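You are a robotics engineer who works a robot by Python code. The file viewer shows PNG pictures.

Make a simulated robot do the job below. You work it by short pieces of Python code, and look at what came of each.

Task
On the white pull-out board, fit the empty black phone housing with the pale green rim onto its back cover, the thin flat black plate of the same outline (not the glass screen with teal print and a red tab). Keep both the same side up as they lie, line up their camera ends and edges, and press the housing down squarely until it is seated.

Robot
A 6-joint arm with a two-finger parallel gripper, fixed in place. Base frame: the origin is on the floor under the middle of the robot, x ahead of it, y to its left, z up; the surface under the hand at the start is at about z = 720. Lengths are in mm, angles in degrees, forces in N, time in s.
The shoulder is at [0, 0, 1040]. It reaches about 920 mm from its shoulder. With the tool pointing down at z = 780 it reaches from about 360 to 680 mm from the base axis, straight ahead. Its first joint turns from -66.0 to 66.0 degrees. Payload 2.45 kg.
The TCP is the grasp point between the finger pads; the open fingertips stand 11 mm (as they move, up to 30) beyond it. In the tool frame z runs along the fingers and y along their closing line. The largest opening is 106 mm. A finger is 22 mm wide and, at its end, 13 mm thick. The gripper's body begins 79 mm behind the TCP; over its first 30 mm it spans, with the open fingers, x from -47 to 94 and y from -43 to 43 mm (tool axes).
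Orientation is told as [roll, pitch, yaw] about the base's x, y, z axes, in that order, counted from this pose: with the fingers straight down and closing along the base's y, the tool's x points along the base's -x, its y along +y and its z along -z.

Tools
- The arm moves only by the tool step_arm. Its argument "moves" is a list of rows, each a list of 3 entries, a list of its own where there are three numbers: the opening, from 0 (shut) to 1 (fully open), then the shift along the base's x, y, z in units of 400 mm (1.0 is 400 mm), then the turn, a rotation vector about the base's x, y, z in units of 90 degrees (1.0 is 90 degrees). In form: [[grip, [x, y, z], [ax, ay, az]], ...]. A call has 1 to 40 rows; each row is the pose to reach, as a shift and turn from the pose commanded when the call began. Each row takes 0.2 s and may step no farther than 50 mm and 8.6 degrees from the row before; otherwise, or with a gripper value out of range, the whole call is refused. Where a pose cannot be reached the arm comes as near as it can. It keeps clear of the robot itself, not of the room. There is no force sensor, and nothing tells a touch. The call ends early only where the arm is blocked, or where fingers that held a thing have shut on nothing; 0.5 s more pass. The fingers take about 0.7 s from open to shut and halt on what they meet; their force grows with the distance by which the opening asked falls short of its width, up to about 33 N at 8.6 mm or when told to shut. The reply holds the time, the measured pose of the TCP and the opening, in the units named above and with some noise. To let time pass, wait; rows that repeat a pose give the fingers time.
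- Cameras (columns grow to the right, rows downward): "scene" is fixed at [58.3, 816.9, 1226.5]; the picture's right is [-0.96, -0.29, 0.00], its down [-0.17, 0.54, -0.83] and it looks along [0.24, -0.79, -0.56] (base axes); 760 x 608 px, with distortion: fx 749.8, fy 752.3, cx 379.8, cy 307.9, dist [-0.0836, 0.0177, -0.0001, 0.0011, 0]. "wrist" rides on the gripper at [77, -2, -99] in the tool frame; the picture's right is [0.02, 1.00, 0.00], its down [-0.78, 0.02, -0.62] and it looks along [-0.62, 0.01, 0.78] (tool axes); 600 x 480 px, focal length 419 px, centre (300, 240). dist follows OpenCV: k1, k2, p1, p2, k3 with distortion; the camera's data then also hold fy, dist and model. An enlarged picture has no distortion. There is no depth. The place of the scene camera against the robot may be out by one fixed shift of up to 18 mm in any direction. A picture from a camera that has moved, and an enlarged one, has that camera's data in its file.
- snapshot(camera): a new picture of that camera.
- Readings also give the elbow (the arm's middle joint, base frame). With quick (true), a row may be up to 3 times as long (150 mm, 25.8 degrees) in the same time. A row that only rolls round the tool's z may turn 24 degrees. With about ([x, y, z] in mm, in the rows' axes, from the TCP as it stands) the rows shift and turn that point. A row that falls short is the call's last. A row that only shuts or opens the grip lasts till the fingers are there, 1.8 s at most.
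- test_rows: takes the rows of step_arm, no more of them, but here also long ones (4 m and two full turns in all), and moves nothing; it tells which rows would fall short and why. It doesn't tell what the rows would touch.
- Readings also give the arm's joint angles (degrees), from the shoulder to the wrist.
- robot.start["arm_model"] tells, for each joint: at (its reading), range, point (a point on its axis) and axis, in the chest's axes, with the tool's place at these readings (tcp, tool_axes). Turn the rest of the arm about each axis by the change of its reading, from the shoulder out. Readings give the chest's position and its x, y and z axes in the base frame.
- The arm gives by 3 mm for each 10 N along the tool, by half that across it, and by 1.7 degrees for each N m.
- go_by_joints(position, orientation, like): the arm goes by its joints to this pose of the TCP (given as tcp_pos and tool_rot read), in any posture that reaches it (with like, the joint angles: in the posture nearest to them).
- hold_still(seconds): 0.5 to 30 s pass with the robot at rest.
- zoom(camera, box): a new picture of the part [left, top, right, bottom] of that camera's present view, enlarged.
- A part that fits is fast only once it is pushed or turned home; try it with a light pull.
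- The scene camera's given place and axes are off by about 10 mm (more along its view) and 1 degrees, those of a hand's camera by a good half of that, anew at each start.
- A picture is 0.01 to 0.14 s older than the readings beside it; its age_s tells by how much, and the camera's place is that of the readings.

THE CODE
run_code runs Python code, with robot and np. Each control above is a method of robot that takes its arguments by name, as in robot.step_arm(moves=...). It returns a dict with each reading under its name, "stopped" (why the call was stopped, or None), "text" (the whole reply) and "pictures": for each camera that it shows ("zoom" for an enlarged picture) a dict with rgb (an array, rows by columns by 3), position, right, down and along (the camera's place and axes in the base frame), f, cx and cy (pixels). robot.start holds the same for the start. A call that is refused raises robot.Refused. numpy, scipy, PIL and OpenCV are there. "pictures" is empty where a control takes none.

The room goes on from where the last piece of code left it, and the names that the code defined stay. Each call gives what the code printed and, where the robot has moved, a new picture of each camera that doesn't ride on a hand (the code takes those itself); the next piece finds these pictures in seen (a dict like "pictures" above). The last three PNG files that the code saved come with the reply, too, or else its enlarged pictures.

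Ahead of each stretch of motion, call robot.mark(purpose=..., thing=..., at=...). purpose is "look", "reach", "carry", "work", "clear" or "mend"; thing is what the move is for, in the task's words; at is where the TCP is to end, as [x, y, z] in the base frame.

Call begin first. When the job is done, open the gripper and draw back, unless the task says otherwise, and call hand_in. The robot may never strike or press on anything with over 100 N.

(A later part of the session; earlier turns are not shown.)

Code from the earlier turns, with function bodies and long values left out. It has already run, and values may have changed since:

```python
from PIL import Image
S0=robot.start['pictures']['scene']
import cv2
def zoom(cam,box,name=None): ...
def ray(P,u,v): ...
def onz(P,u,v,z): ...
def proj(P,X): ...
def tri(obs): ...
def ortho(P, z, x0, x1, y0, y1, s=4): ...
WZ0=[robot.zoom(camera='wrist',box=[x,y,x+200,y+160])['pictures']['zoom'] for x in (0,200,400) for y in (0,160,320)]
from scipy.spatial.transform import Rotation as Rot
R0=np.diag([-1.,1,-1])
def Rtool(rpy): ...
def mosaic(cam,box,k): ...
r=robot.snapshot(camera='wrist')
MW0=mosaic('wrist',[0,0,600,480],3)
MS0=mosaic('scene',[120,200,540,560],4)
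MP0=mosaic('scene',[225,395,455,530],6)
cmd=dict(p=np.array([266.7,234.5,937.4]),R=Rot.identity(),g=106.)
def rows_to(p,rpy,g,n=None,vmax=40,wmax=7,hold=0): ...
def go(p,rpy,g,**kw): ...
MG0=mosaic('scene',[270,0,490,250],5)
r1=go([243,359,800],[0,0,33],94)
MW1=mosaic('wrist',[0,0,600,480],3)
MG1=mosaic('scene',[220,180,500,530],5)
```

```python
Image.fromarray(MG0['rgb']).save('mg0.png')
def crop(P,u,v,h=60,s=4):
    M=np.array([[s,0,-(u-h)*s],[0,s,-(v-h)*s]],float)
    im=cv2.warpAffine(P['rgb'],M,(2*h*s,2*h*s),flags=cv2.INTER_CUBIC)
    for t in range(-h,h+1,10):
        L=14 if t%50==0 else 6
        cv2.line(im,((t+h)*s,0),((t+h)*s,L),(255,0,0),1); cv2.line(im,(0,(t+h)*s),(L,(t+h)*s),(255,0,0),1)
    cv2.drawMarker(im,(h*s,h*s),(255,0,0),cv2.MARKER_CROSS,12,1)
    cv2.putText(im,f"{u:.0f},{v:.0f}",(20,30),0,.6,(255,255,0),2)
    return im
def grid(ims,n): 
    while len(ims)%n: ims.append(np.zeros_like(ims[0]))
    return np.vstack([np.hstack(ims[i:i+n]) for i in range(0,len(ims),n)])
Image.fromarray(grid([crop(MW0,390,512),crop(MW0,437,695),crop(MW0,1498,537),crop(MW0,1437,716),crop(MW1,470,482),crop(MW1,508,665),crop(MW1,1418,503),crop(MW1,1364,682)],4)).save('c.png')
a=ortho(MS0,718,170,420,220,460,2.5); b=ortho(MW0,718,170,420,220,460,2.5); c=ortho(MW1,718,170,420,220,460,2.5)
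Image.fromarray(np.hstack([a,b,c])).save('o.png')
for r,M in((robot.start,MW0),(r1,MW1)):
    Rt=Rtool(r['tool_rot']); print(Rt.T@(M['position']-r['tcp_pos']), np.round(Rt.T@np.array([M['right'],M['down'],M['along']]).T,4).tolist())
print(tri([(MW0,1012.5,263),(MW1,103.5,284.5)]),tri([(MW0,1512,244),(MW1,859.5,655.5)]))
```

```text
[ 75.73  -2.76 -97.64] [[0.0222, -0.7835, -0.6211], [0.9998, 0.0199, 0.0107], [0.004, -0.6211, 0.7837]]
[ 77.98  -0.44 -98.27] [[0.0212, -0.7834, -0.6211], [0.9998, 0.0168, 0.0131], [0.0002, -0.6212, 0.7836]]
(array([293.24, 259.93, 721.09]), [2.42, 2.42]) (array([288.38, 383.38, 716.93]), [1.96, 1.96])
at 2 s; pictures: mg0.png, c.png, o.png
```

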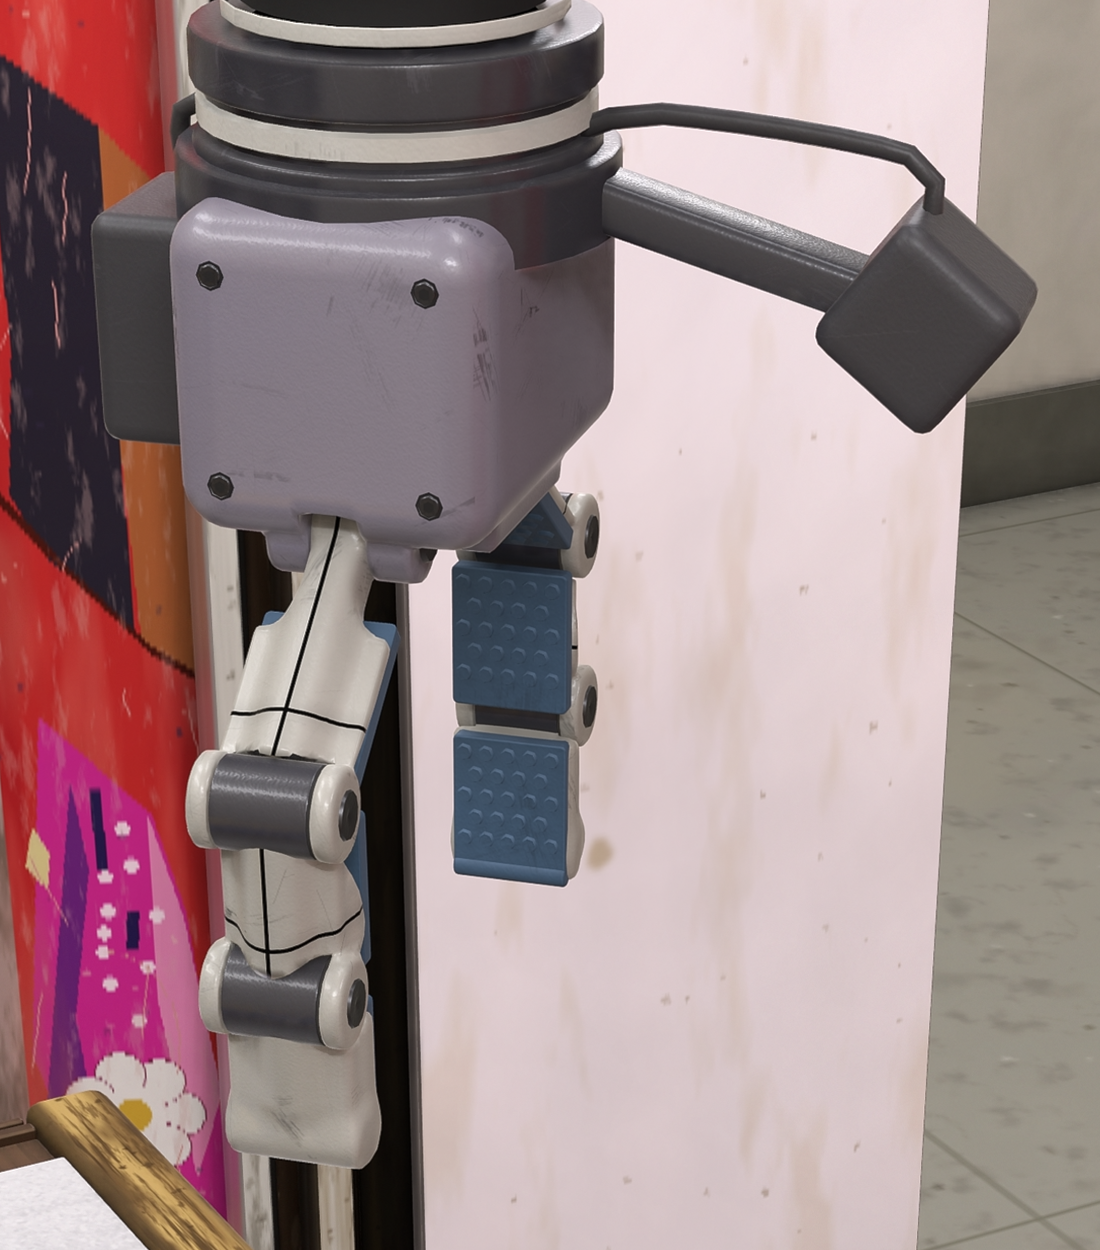

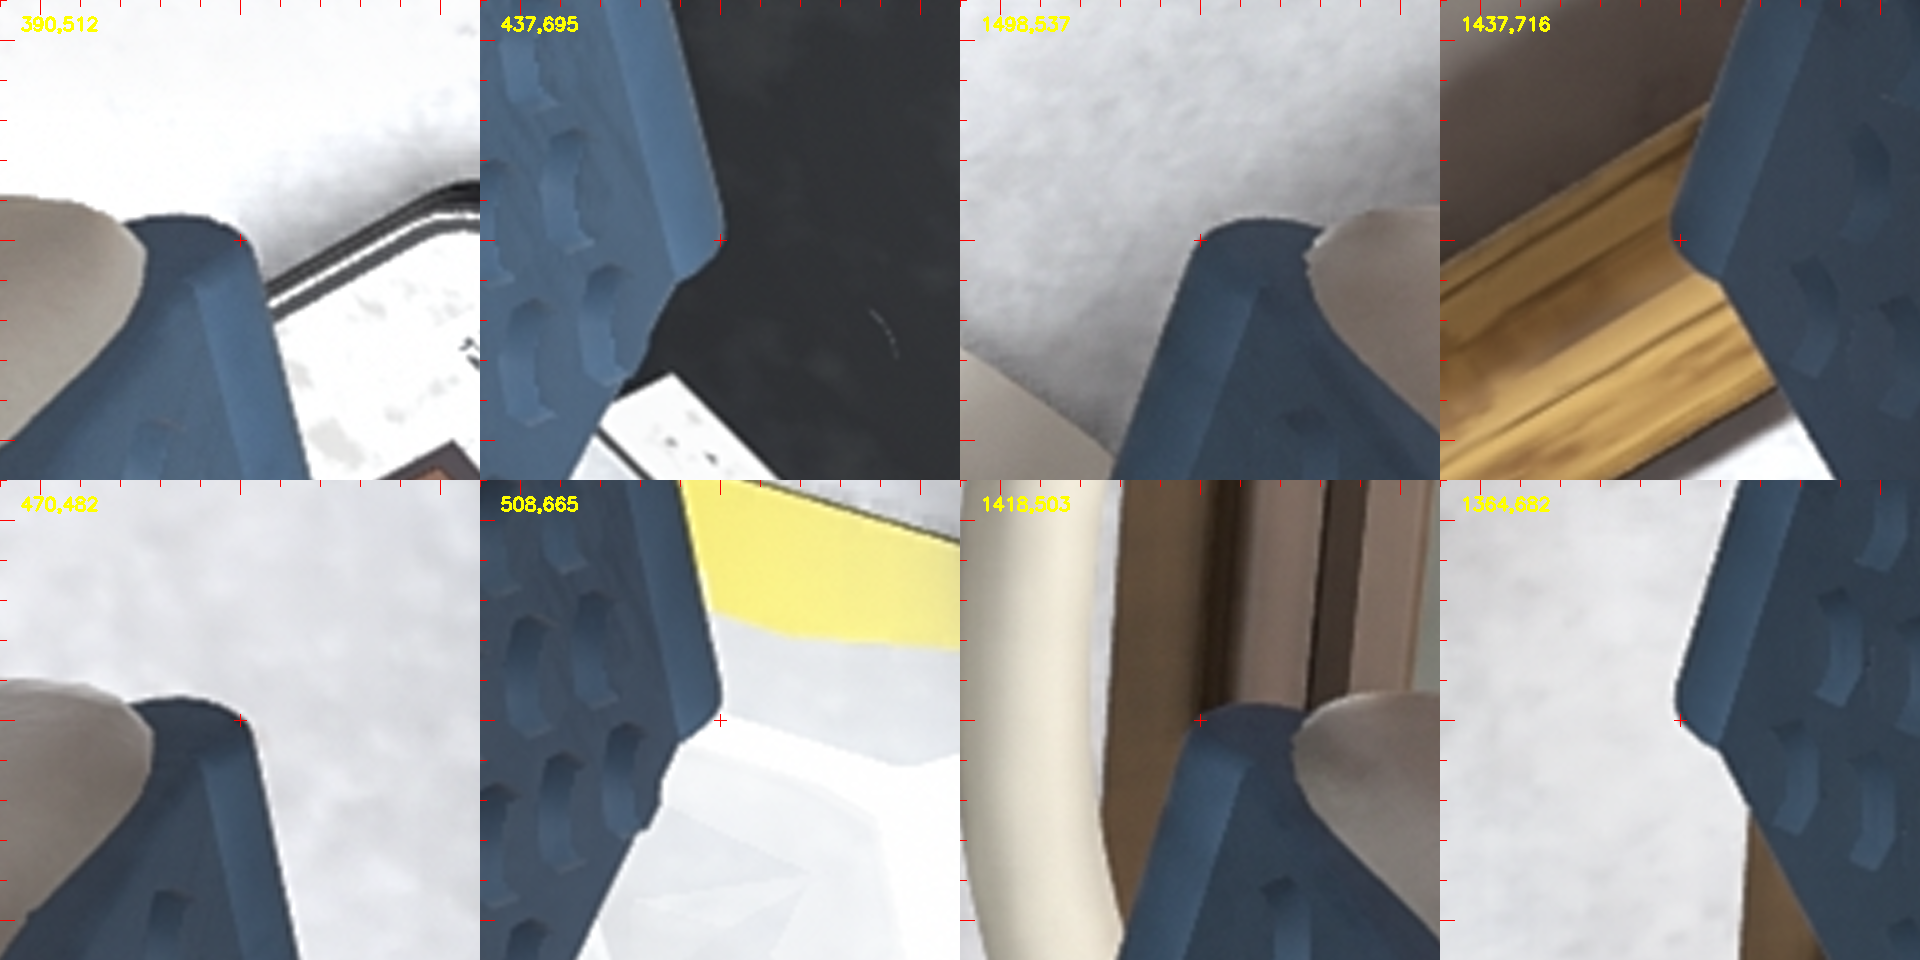

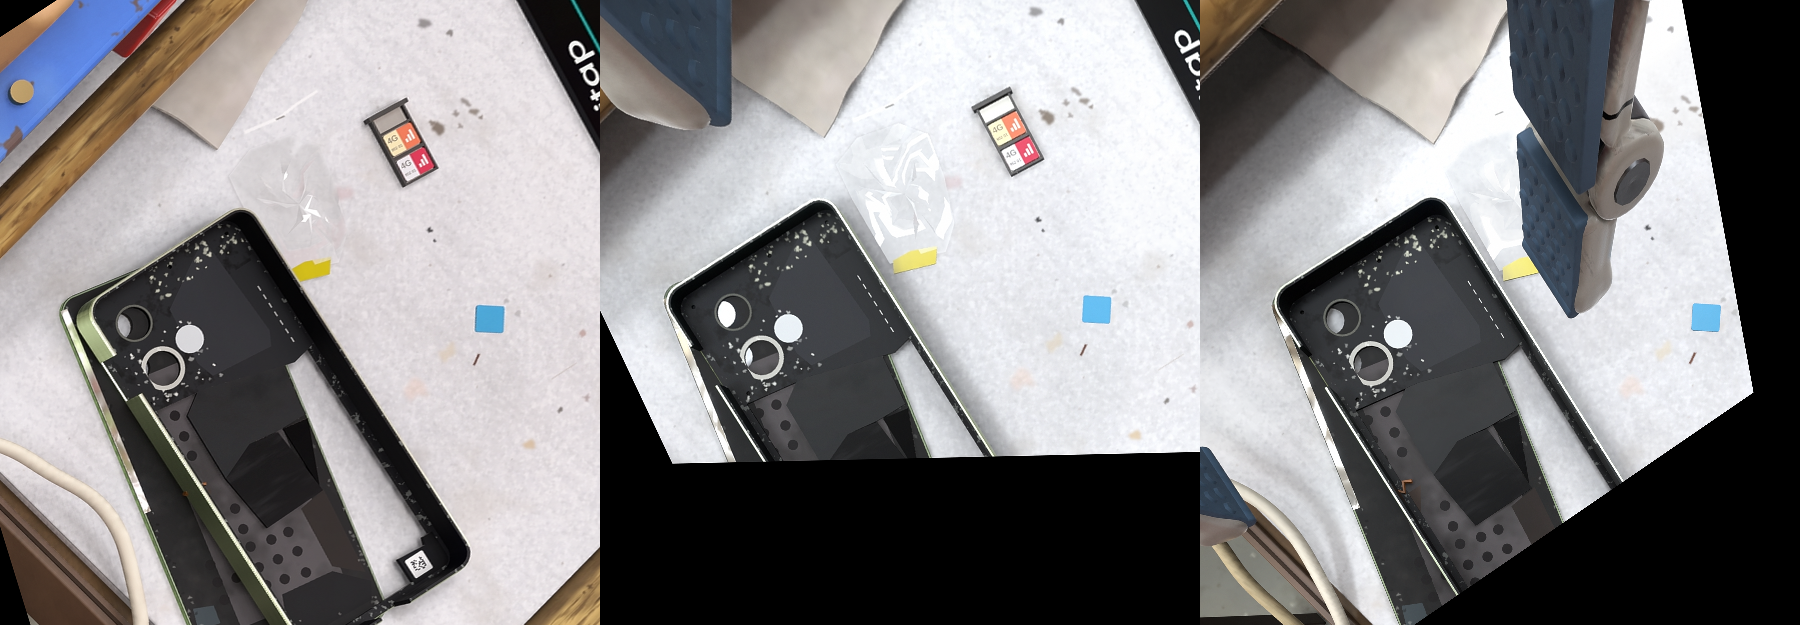

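```python
from scipy.optimize import least_squares
def fk(r):
    q=np.radians(r['joint angles']); a=-q[0]
    rad=312*np.sin(q[1])+288*np.sin(q[3])+100+226*np.cos(q[5]); z=312*np.cos(q[1])+288*np.cos(q[3])-226+1040
    return np.array([rad*np.cos(a),rad*np.sin(a),z])
def orth(M):
    U,_,Vt=np.linalg.svd(M); return U@Vt
def axes(P): return orth(np.array([P['right'],P['down'],P['along']]).T)
Rm0=orth(np.array([[0.0217,-0.7835,-0.6211],[0.9998,0.0184,0.0119],[0.002,-0.6211,0.7837]])); tm0=np.array([77,-1.8,-98.6])
Rs0=axes(S0); ts0=np.array(S0['position'],float)
def withpose(P,R,t):
    Q=dict(P); Q.update(position=t,right=R[:,0],down=R[:,1],along=R[:,2]); return Q
def patch(P,X,h,s):
    g=np.arange(-h*s,h*s+1)/s; Y,Xx=np.meshgrid(X[1]+g,X[0]+g)
    uv=proj(P,np.stack([Xx.ravel(),Y.ravel(),np.full(Y.size,X[2])],-1)).reshape(Y.shape+(2,)).astype(np.float32)
    H,W=P['rgb'].shape[:2]; c=uv[len(g)//2,len(g)//2]
    if not(8<c[0]<W-8 and 8<c[1]<H-8): return None
    return cv2.GaussianBlur(cv2.remap(P['rgb'],uv[...,0],uv[...,1],cv2.INTER_CUBIC,borderMode=cv2.BORDER_REPLICATE).astype(np.float32),(0,0),1.2)
def match(Pa,Pb,X,h=4,sr=6,s=8):
    a=patch(Pa,X,h,s); b=patch(Pb,X,h+sr,s)
    if a is None or b is None: return None
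    c=cv2.matchTemplate(b,a,cv2.TM_CCOEFF_NORMED); i,j=np.unravel_index(c.argmax(),c.shape)
    if min(i,j)==0 or max(i,j)==c.shape[0]-1: return None
    di=.5*(c[i-1,j]-c[i+1,j])/(c[i-1,j]-2*c[i,j]+c[i+1,j]); dj=.5*(c[i,j-1]-c[i,j+1])/(c[i,j-1]-2*c[i,j]+c[i,j+1])
    d=np.array([(i+di)/s-sr,(j+dj)/s-sr,0]); return proj(Pb,X+d)[0],float(c[i,j]),d[:2]
seeds=[('b',806,755,8),('b',858,780,4),('b',648,787,5),('b',503,748,5),('b',497,712,6),('b',349,731,5),('b',380,710,4),('b',973,715,4),('b',875,673,4),('b',1009,754,5),('b',832,806,6),('b',376,905,3),
('g',740,573,7),('g',702,540,6),('g',500,600,7),('g',280,590,7),('g',620,588,7),('f',251,420,6),('f',736,381,5),('f',290,236,8),('f',383,260,8),
('h',651,1090,8),('h',680,1135,10),('h',535,1040,6),('h',530,1010,5),('h',625,986,5),('h',716,969,5),('h',650,1178,4),('h',725,1130,4),('h',545,1095,5),
('c',767,1139,3),('c',808,1136,3),('c',1026,1042,3),('c',1063,1038,3),('c',1030,1066,3),('c',1066,1065,3),('c',959,1099,3),('c',998,1096,3)]
pts=[]
for grp,u,v,h in seeds:
    X=onz(MS0,u,v,718); o={'S':np.array([u,v],float)}; out=[]
    for k,M in((0,MW0),(1,MW1)):
        off=np.array([[4,-2,0],[1.3,-4.5,0]][k]); Mx=dict(M); Mx['position']=M['position']-off
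        m=match(MS0,Mx,X,h,3)
        if m and m[1]>.75: o[k]=m[0]
        out.append(None if not m else (round(m[1],2),m[2]))
    print(grp,u,v,out)
    if len(o)>1: pts.append(dict(g=grp,X=X,o=o,h=h))
```

```text
b 806 755 [(0.98, array([-0.19, -0.88])), (0.98, array([-0.75, -2.08]))]
b 858 780 [(0.99, array([-0.18, -0.78])), (0.99, array([-0.77, -1.9 ]))]
b 648 787 [(0.99, array([ 0.09, -1.38])), (1.0, array([-0.4 , -2.64]))]
b 503 748 [(1.0, array([ 0.31, -1.97])), None]
b 497 712 [(1.0, array([ 0.28, -2.15])), None]
b 349 731 [(1.0, array([ 0.68, -2.47])), (0.18, array([ 0.43, -2.48]))]
b 380 710 [(0.99, array([ 0.59, -2.51])), None]
b 973 715 [(1.0, array([-0.38, -0.59])), None]
b 875 673 [(0.99, array([-0.42, -1.06])), None]
b 1009 754 [(0.99, array([-0.27, -0.35])), None]
b 832 806 [(0.98, array([-0.13, -0.73])), (0.96, array([-0.66, -1.91]))]
b 376 905 [(0.97, array([ 0.73, -1.72])), None]
g 740 573 [(0.99, array([-0.57,  0.28])), None]
g 702 540 [(0.96, array([-0.53, -0.02])), None]
g 500 600 [(0.99, array([ 0.15, -0.3 ])), None]
g 280 590 [(0.98, array([ 0.99, -1.09])), None]
g 620 588 [(0.99, array([-0.25,  0.01])), None]
f 251 420 [(0.99, array([1.89, 1.54])), None]
f 736 381 [(0.82, array([-0.98,  2.85])), None]
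f 290 236 [None, None]
f 383 260 [(0.99, array([ 1.17, -2.29])), None]
h 651 1090 [(1.0, array([0.26, 2.49])), (0.99, array([0.66, 1.17]))]
h 680 1135 [(0.86, array([0.29, 2.55])), (0.96, array([0.65, 1.34]))]
h 535 1040 [(0.99, array([0.38, 2.07])), (0.99, array([1.06, 0.63]))]
h 530 1010 [(0.99, array([0.36, 1.94])), (0.98, array([1.04, 0.42]))]
h 625 986 [(0.8, array([0.09, 2.15])), (0.96, array([0.67, 0.47]))]
h 716 969 [(0.91, array([-0.01,  2.25])), (0.96, array([0.29, 0.51]))]
h 650 1178 [(0.99, array([0.37, 2.6 ])), (0.99, array([0.75, 1.5 ]))]
h 725 1130 [(0.99, array([0.24, 2.64])), (0.99, array([0.5 , 1.42]))]
h 545 1095 [(0.99, array([0.42, 2.25])), (0.99, array([1.04, 0.98]))]
c 767 1139 [(1.0, array([0.38, 1.41])), (0.99, array([0.31, 0.27]))]
c 808 1136 [(0.99, array([0.34, 1.48])), (0.99, array([0.22, 0.35]))]
c 1026 1042 [None, (1.0, array([-0.33,  0.5 ]))]
c 1063 1038 [None, (1.0, array([-0.37,  0.59]))]
c 1030 1066 [None, (0.99, array([-0.28,  0.58]))]
c 1066 1065 [None, (0.99, array([-0.32,  0.66]))]
c 959 1099 [None, (1.0, array([-0.12,  0.51]))]
c 998 1096 [None, (0.99, array([-0.17,  0.6 ]))]
at 2 s; pictures: none, as the robot has not moved
```

```python
frames={0:dict(r=robot.start,M=MW0,G=MG0),1:dict(r=r1,M=MW1,G=MG1)}
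frames[0]['tips']={(1,-1):(392,514),(-1,-1):(438,691),(1,1):(1496,539),(-1,1):(1435,712)}
frames[1]['tips']={(1,-1):(472,484),(-1,-1):(508,660),(1,1):(1415,506),(-1,1):(1363,678)}
frames[0]['stips']={(-1,-1):(454.5,870),(1,-1):(566.5,881)}
frames[1]['stips']={(-1,-1):(475,1028)}
frames[0]['screws']={(-1,0):(208.5,275.5),(1,0):(424,293.5),(-1,1):(219.5,486),(1,1):(428,506.5)}
frames[1]['screws']={(-1,0):(516.5,647),(1,0):(749.5,609.5),(-1,1):(526,829.5),(1,1):(751,791)}
def pin(P,R,t,X):
    c=(np.atleast_2d(X)-t)@R; return np.stack([P['cx']+P['f']*c[:,0]/c[:,2],P['cy']+P['f']*c[:,1]/c[:,2]],-1)
def prior(F):
    Rc=axes(F['M'])@Rm0.T; pc=F['M']['position']-Rc@tm0
    Rr=Rtool(F['r']['tool_rot'])
    return orth(Rc+Rr),(pc+np.array(F['r']['tcp_pos'])+fk(F['r']))/3
rv=lambda v:Rot.from_rotvec(v,degrees=True).as_matrix()
def bundle(verbose=True):
    ks=sorted(frames); nf=len(ks); PR={k:prior(frames[k]) for k in ks}
    def unpack(x):
        d=dict(Rs=rv(x[0:3])@Rs0,ts=ts0+x[3:6],Rm=rv(x[6:9])@Rm0,tm=tm0+x[9:12],zb=x[12],zc=x[13],w=x[14],scr=x[15:19],F={})
        for i,k in enumerate(ks):
            y=x[19+7*i:26+7*i]; d['F'][k]=(rv(y[:3])@PR[k][0],PR[k][1]+y[3:6],y[6],y)
        d['X']=x[19+7*nf:].reshape(-1,3); return d
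    def res(x,show=False):
        d=unpack(x); o=[x[0:3]/1.,x[3:6]/12,x[6:9]/.6,x[9:12]/5,[(d['w']-10.5)/.7]]
        for k in ks:
            R,p,e,y=d['F'][k]; F=frames[k]; o+=[y[:3]/.12,y[3:6]/.7]; op=F.get('op',F['r']['opening'])
            if k==0:o.append([(e-11)/.5])
            for (sx,sy),uv in F.get('tips',{}).items():
                o.append((pin(F['M'],d['Rm'],d['tm'],[sx*d['w'],sy*(op/2+.2),e-1.3])[0]-uv)/3)
                if show: print(k,'tip',o[-1]*3,end=';')
            for (sx,sy),uv in F.get('stips',{}).items():
                o.append((pin(F['G'],d['Rs'],d['ts'],p+R@[sx*d['w'],sy*(op/2+.2),e-1.3])[0]-uv)/2)
                if show: print(k,'stip',o[-1]*2,end=';')
            for (sx,j),uv in F.get('screws',{}).items():
                s=d['scr']; o.append((pin(F['G'],d['Rs'],d['ts'],p+R@[sx*s[0],s[1],s[2+j]])[0]-uv)/1)
                if show: print(k,'scr',o[-1],end=';')
        for q,X in zip(pts,d['X']):
            if q['g']=='b': o.append([(X[2]-d['zb'])/.12])
            if q['g']=='c': o.append([(X[2]-d['zc'])/.08])
            for k,uv in q['o'].items():
                if k=='S': o.append((pin(MS0,d['Rs'],d['ts'],X)[0]-uv)/.5)
                else:
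                    R,p,_,_=d['F'][k]; o.append((pin(frames[k]['M'],R@d['Rm'],p+R@d['tm'],X)[0]-uv)/.6)
        return np.concatenate(o)
    x0=np.concatenate([np.zeros(12),[718,719,10.5,20,30,-120,-85]]+[[0,0,0,0,0,0,13]]*nf+[q['X'] for q in pts])
    s=least_squares(res,x0,loss='soft_l1',f_scale=2,x_scale='jac'); x=s.x; d=unpack(x)
    sd=np.sqrt(np.diag(np.linalg.inv(s.jac.T@s.jac)))
    if verbose:
        res(x,True); print('\ncost',s.cost,len(s.fun),len(x)); print('scene',x[:6],sd[:6]); print('mount',x[6:12],sd[6:12]); print('zb zc w scr',x[12:19],sd[12:19])
        for k in ks: R,p,e,y=d['F'][k]; print(k,p,Rot.from_matrix(R@R0).as_euler('xyz',degrees=True),'ext',round(e,2),y[:6])
    return d
B=bundle()
for q,X in zip(pts,B['X']): print(q['g'],X,end=' ')
SC=lambda P: withpose(P,B['Rs'],B['ts'])
def WC(k,P=None):
    R,p,_,_=B['F'][k]; return withpose(P or frames[k]['M'],R@B['Rm'],p+R@B['tm'])
```

```text
0 tip [-0.16 -1.34];0 tip [-0.59  1.26];0 tip [ 0.62 -1.11];0 tip [-1.85  1.26];0 stip [ 0.39 -1.06];0 stip [-3.19  1.22];0 scr [0.14 0.01];0 scr [-0.19  0.03];0 scr [ 0.06 -0.07];0 scr [ 0.18 -0.09];1 tip [-0.74  0.66];1 tip [-0.36  0.73];1 tip [0.66 0.51];1 tip [-1.01  1.02];1 stip [3.43 1.76];1 scr [-0.13  0.13];1 scr [-0.31 -0.18];1 scr [0.17 0.45];1 scr [ 0.38 -0.27];
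cost 7.5868554928457765 262 144
scene [-0.25 -0.35 -0.32  9.55 -8.16 -8.08] [0.12 0.07 0.14 1.46 1.82 1.77]
mount [ 0.07  0.28 -0.13 -6.44 -3.85  1.52] [0.14 0.11 0.12 0.27 0.43 0.58]
zb zc w scr [ 718.4   719.63   10.74   17.06   40.06 -124.89  -92.8 ] [0.97 0.98 0.12 0.08 0.69 0.71 0.68]
0 [267.33 234.1  936.52] [ 0.09 -0.12  0.02] ext 10.97 [-0.06 -0.02  0.    0.09 -0.06 -0.24]
1 [242.17 358.79 797.36] [ 0.19 -0.17 33.19] ext 16.97 [ 0.01  0.05  0.   -0.12  0.09  0.27]
b [299.92 257.85 718.43] b [283.77 263.22 718.4 ] b [334.03 280.99 718.4 ] b [376.05 277.43 718.4 ] b [383.89 264.48 718.4 ] b [417.53 282.6  718.41] b [413.78 272.48 718.4 ] b [263.69 230.09 718.39] b [294.16 220.78 718.4 ] b [249.96 242.48 718.39] b [286.65 274.56 718.41] b [380.13 340.08 718.4 ] g [344.14 191.76 720.37] g [360.18 180.28 720.4 ] g [402.82 222.19 720.44] g [463.18 235.28 720.43] g [373.36 207.73 720.42] f [509.77 166.71 724.24] f [379.16 105.85 724.15] f [517.15  68.11 722.17] h [291.41 379.12 720.69] h [280.06 389.65 720.62] h [322.94 372.36 720.66] h [328.11 363.91 720.63] h [310.11 350.44 720.68] h [291.87 339.1  720.62] h [281.51 403.04 720.62] h [271.08 385.45 720.63] h [313.6  387.28 720.66] c [261.6  384.44 719.64] c [253.23 381.02 719.63] c [215.44 339.95 719.63] c [207.69 336.32 719.63] c [212.38 346.84 719.63] c [204.65 344.21 719.63] c [224.67 361.01 719.63] c [216.58 357.66 719.63]
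at 2 s; pictures: none, as the robot has not moved
```

```python
def Rz(a): return Rot.from_euler('z',a,degrees=True).as_matrix()
def ortho2(P,c,yaw,z,a=(-95,95),b=(-50,50),s=8):
    # right = -long axis (camera end at left), down = +lateral (toward the scene camera)
    A,Bb=np.meshgrid(np.arange(a[1],a[0],-1/s),np.arange(b[0],b[1],1/s))
    X=np.stack([A.ravel(),Bb.ravel(),0*A.ravel()],-1)@Rz(yaw).T+[c[0],c[1],z]
    uv=proj(P,X).reshape(A.shape+(2,)).astype(np.float32)
    im=cv2.remap(P['rgb'],uv[...,0],uv[...,1],cv2.INTER_CUBIC)
    for t in range(int(np.ceil(a[0]/5)*5),a[1],5):
        u=int((a[1]-t)*s); cv2.line(im,(u,0),(u,10),(255,0,0),1)
        if t%20==0: cv2.putText(im,str(t),(u-10,26),0,.5,(255,0,0),1)
    for t in range(int(np.ceil(b[0]/5)*5),b[1],5):
        v=int((t-b[0])*s); cv2.line(im,(0,v),(10,v),(255,0,0),1)
        if t%10==0: cv2.putText(im,str(t),(12,v+4),0,.5,(255,0,0),1)
    return im
print('slot top', tri([(SC(MP0),433,594),(WC(1),1068.5,649)]), tri([(SC(MP0),306,621),(WC(1),1053,736)]))
Image.fromarray(np.vstack([ortho2(SC(MP0),(248,354),33,727.5),ortho2(WC(1),(248,354),33,727.5)])).save('o1.png')
Image.fromarray(np.vstack([ortho2(SC(MP0),(239,367),22.4,719.6),ortho2(WC(1),(239,367),22.4,719.6)])).save('o2.png')
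```

```text
slot top (array([267.08, 404.07, 727.02]), [0.16, 0.16]) (array([282.74, 413.6 , 726.71]), [0.26, 0.26])
at 2 s; pictures: o1.png, o2.png
```

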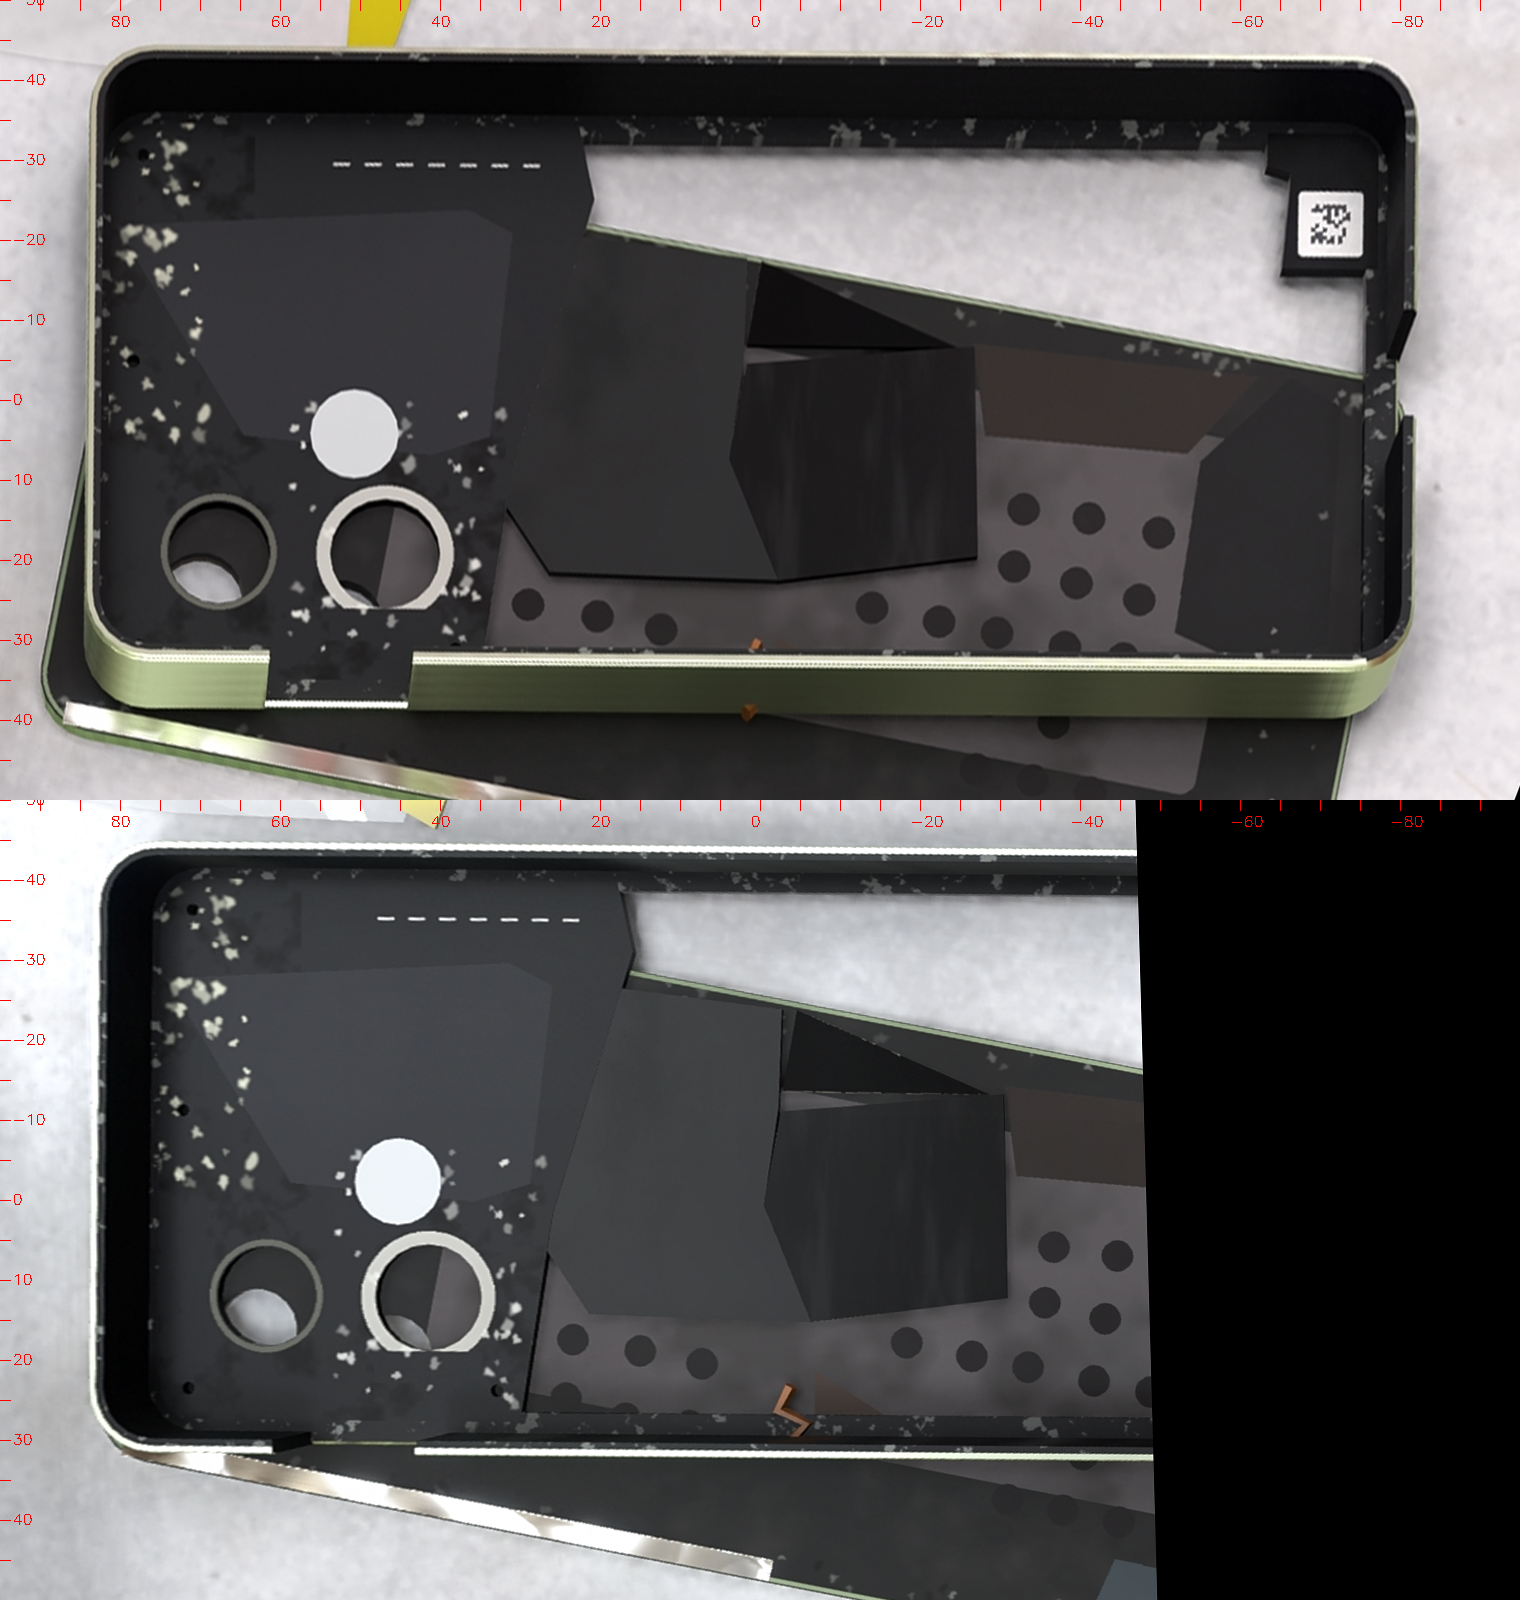

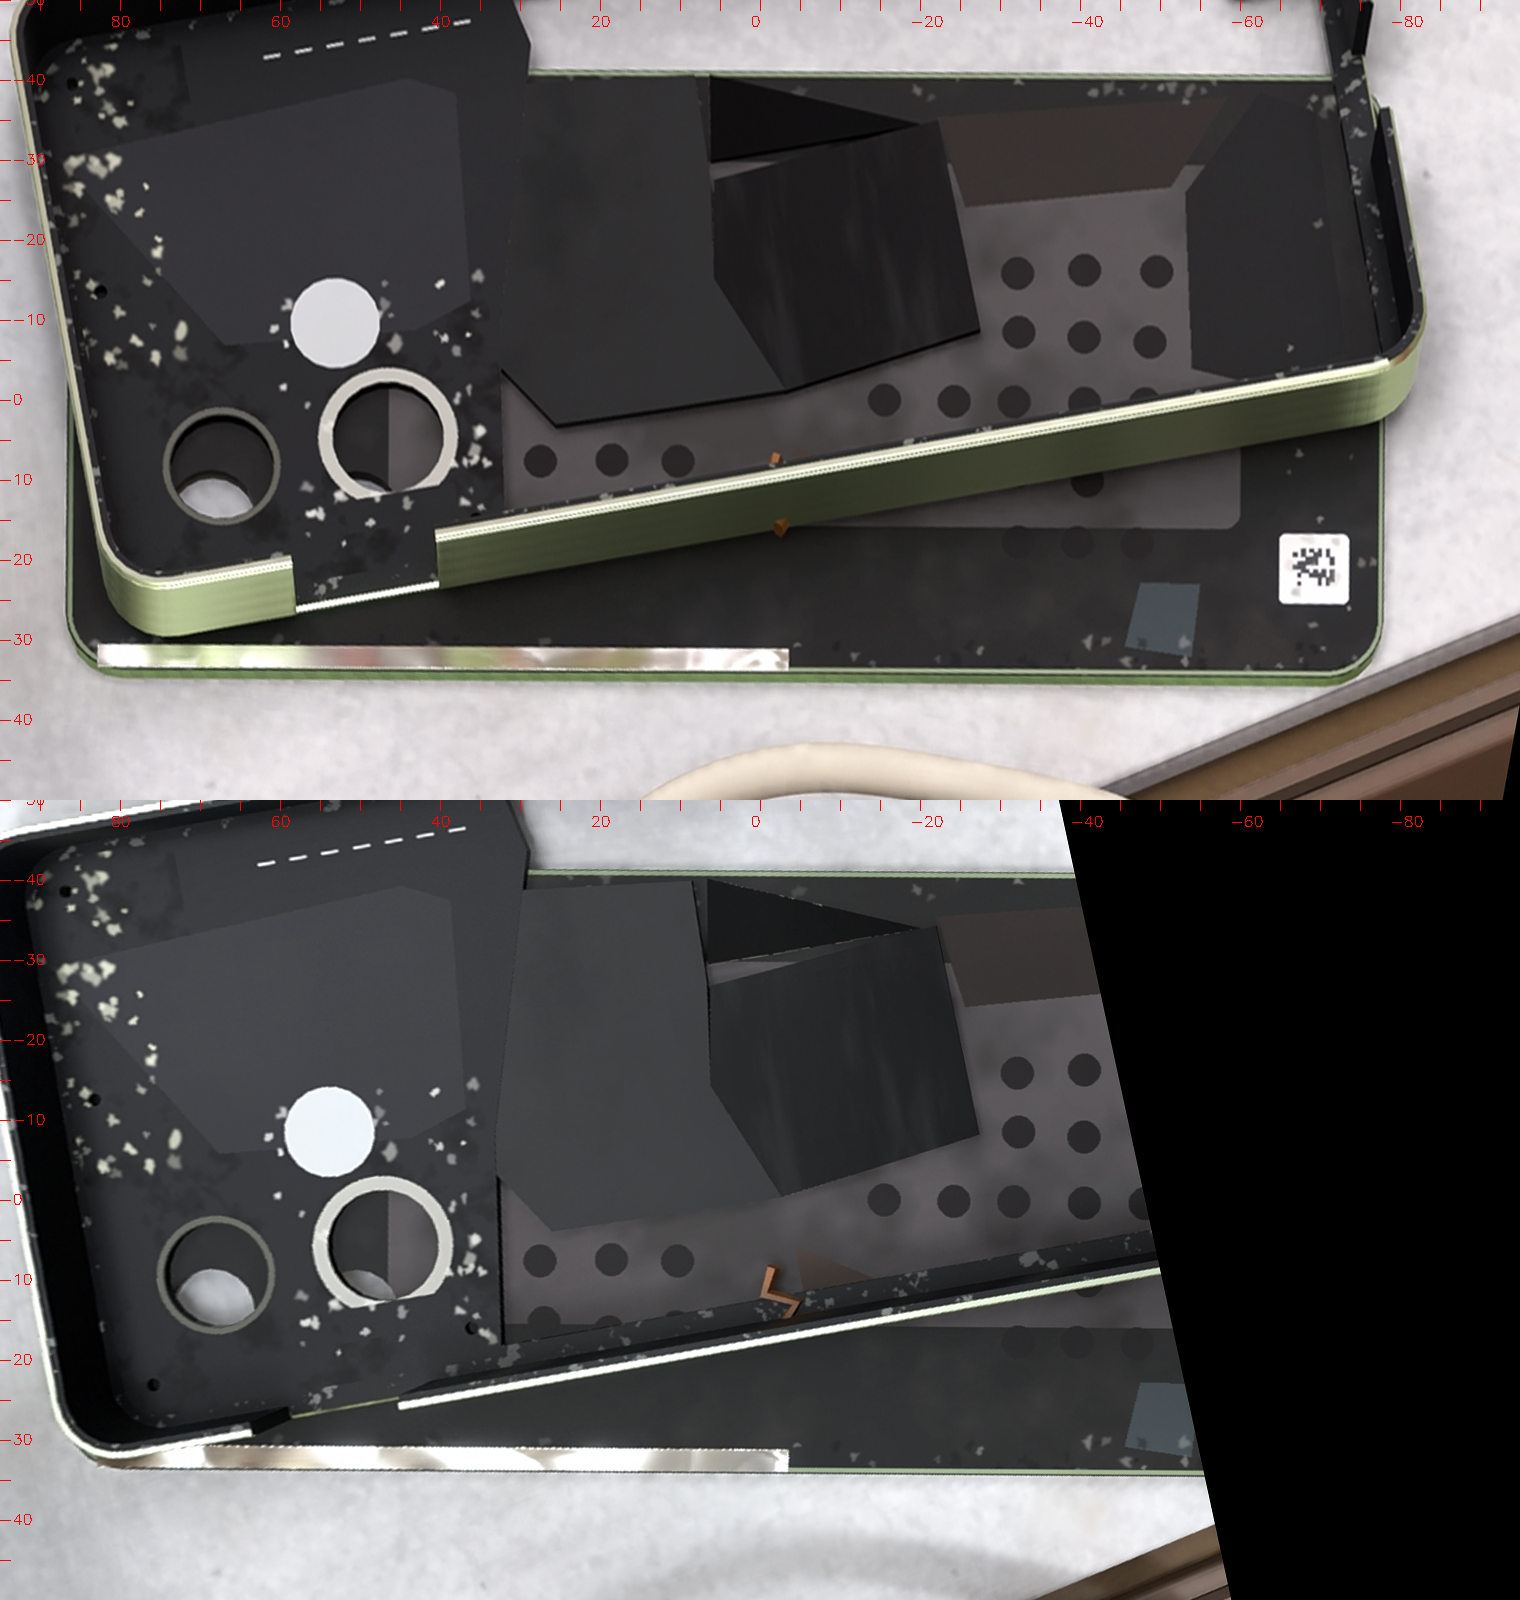

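```python
robot.mark(purpose="reach",thing="black phone housing with the pale green rim",at=[252,349.5,745.5])
r2=go([252.8,349.7,748.2],[-0.15,0.15,32.2],86,n=5)
MW2=mosaic('wrist',[0,0,600,480],3)
MG2=mosaic('scene',[220,250,480,540],6)
Image.fromarray(MW2['rgb']).save('mw2.png'); Image.fromarray(MG2['rgb']).save('mg2.png')
```

```text
None time: 3.5
tcp_pos: [253.0, 350.0, 746.3]
tool_rot: [-0.3, -0.1, 32.2]
opening: 85.9
joint angles: [-54.2, 49.1, 0.0, 160.5, -0.3, 90.0, 22.1]
elbow: [139.9, 191.8, 1243.1]
joints allow a turn about the tool's z of: [150.0, -190.0]
chest position: [-1.8, 1.0, 1040.7]
chest axes: [[1.0, 0.0, 0.0], [0.0, 1.0, 0.0], [0.0, 0.0, 1.0]]
at 4 s; pictures: scene, mw2.png, mg2.png
```

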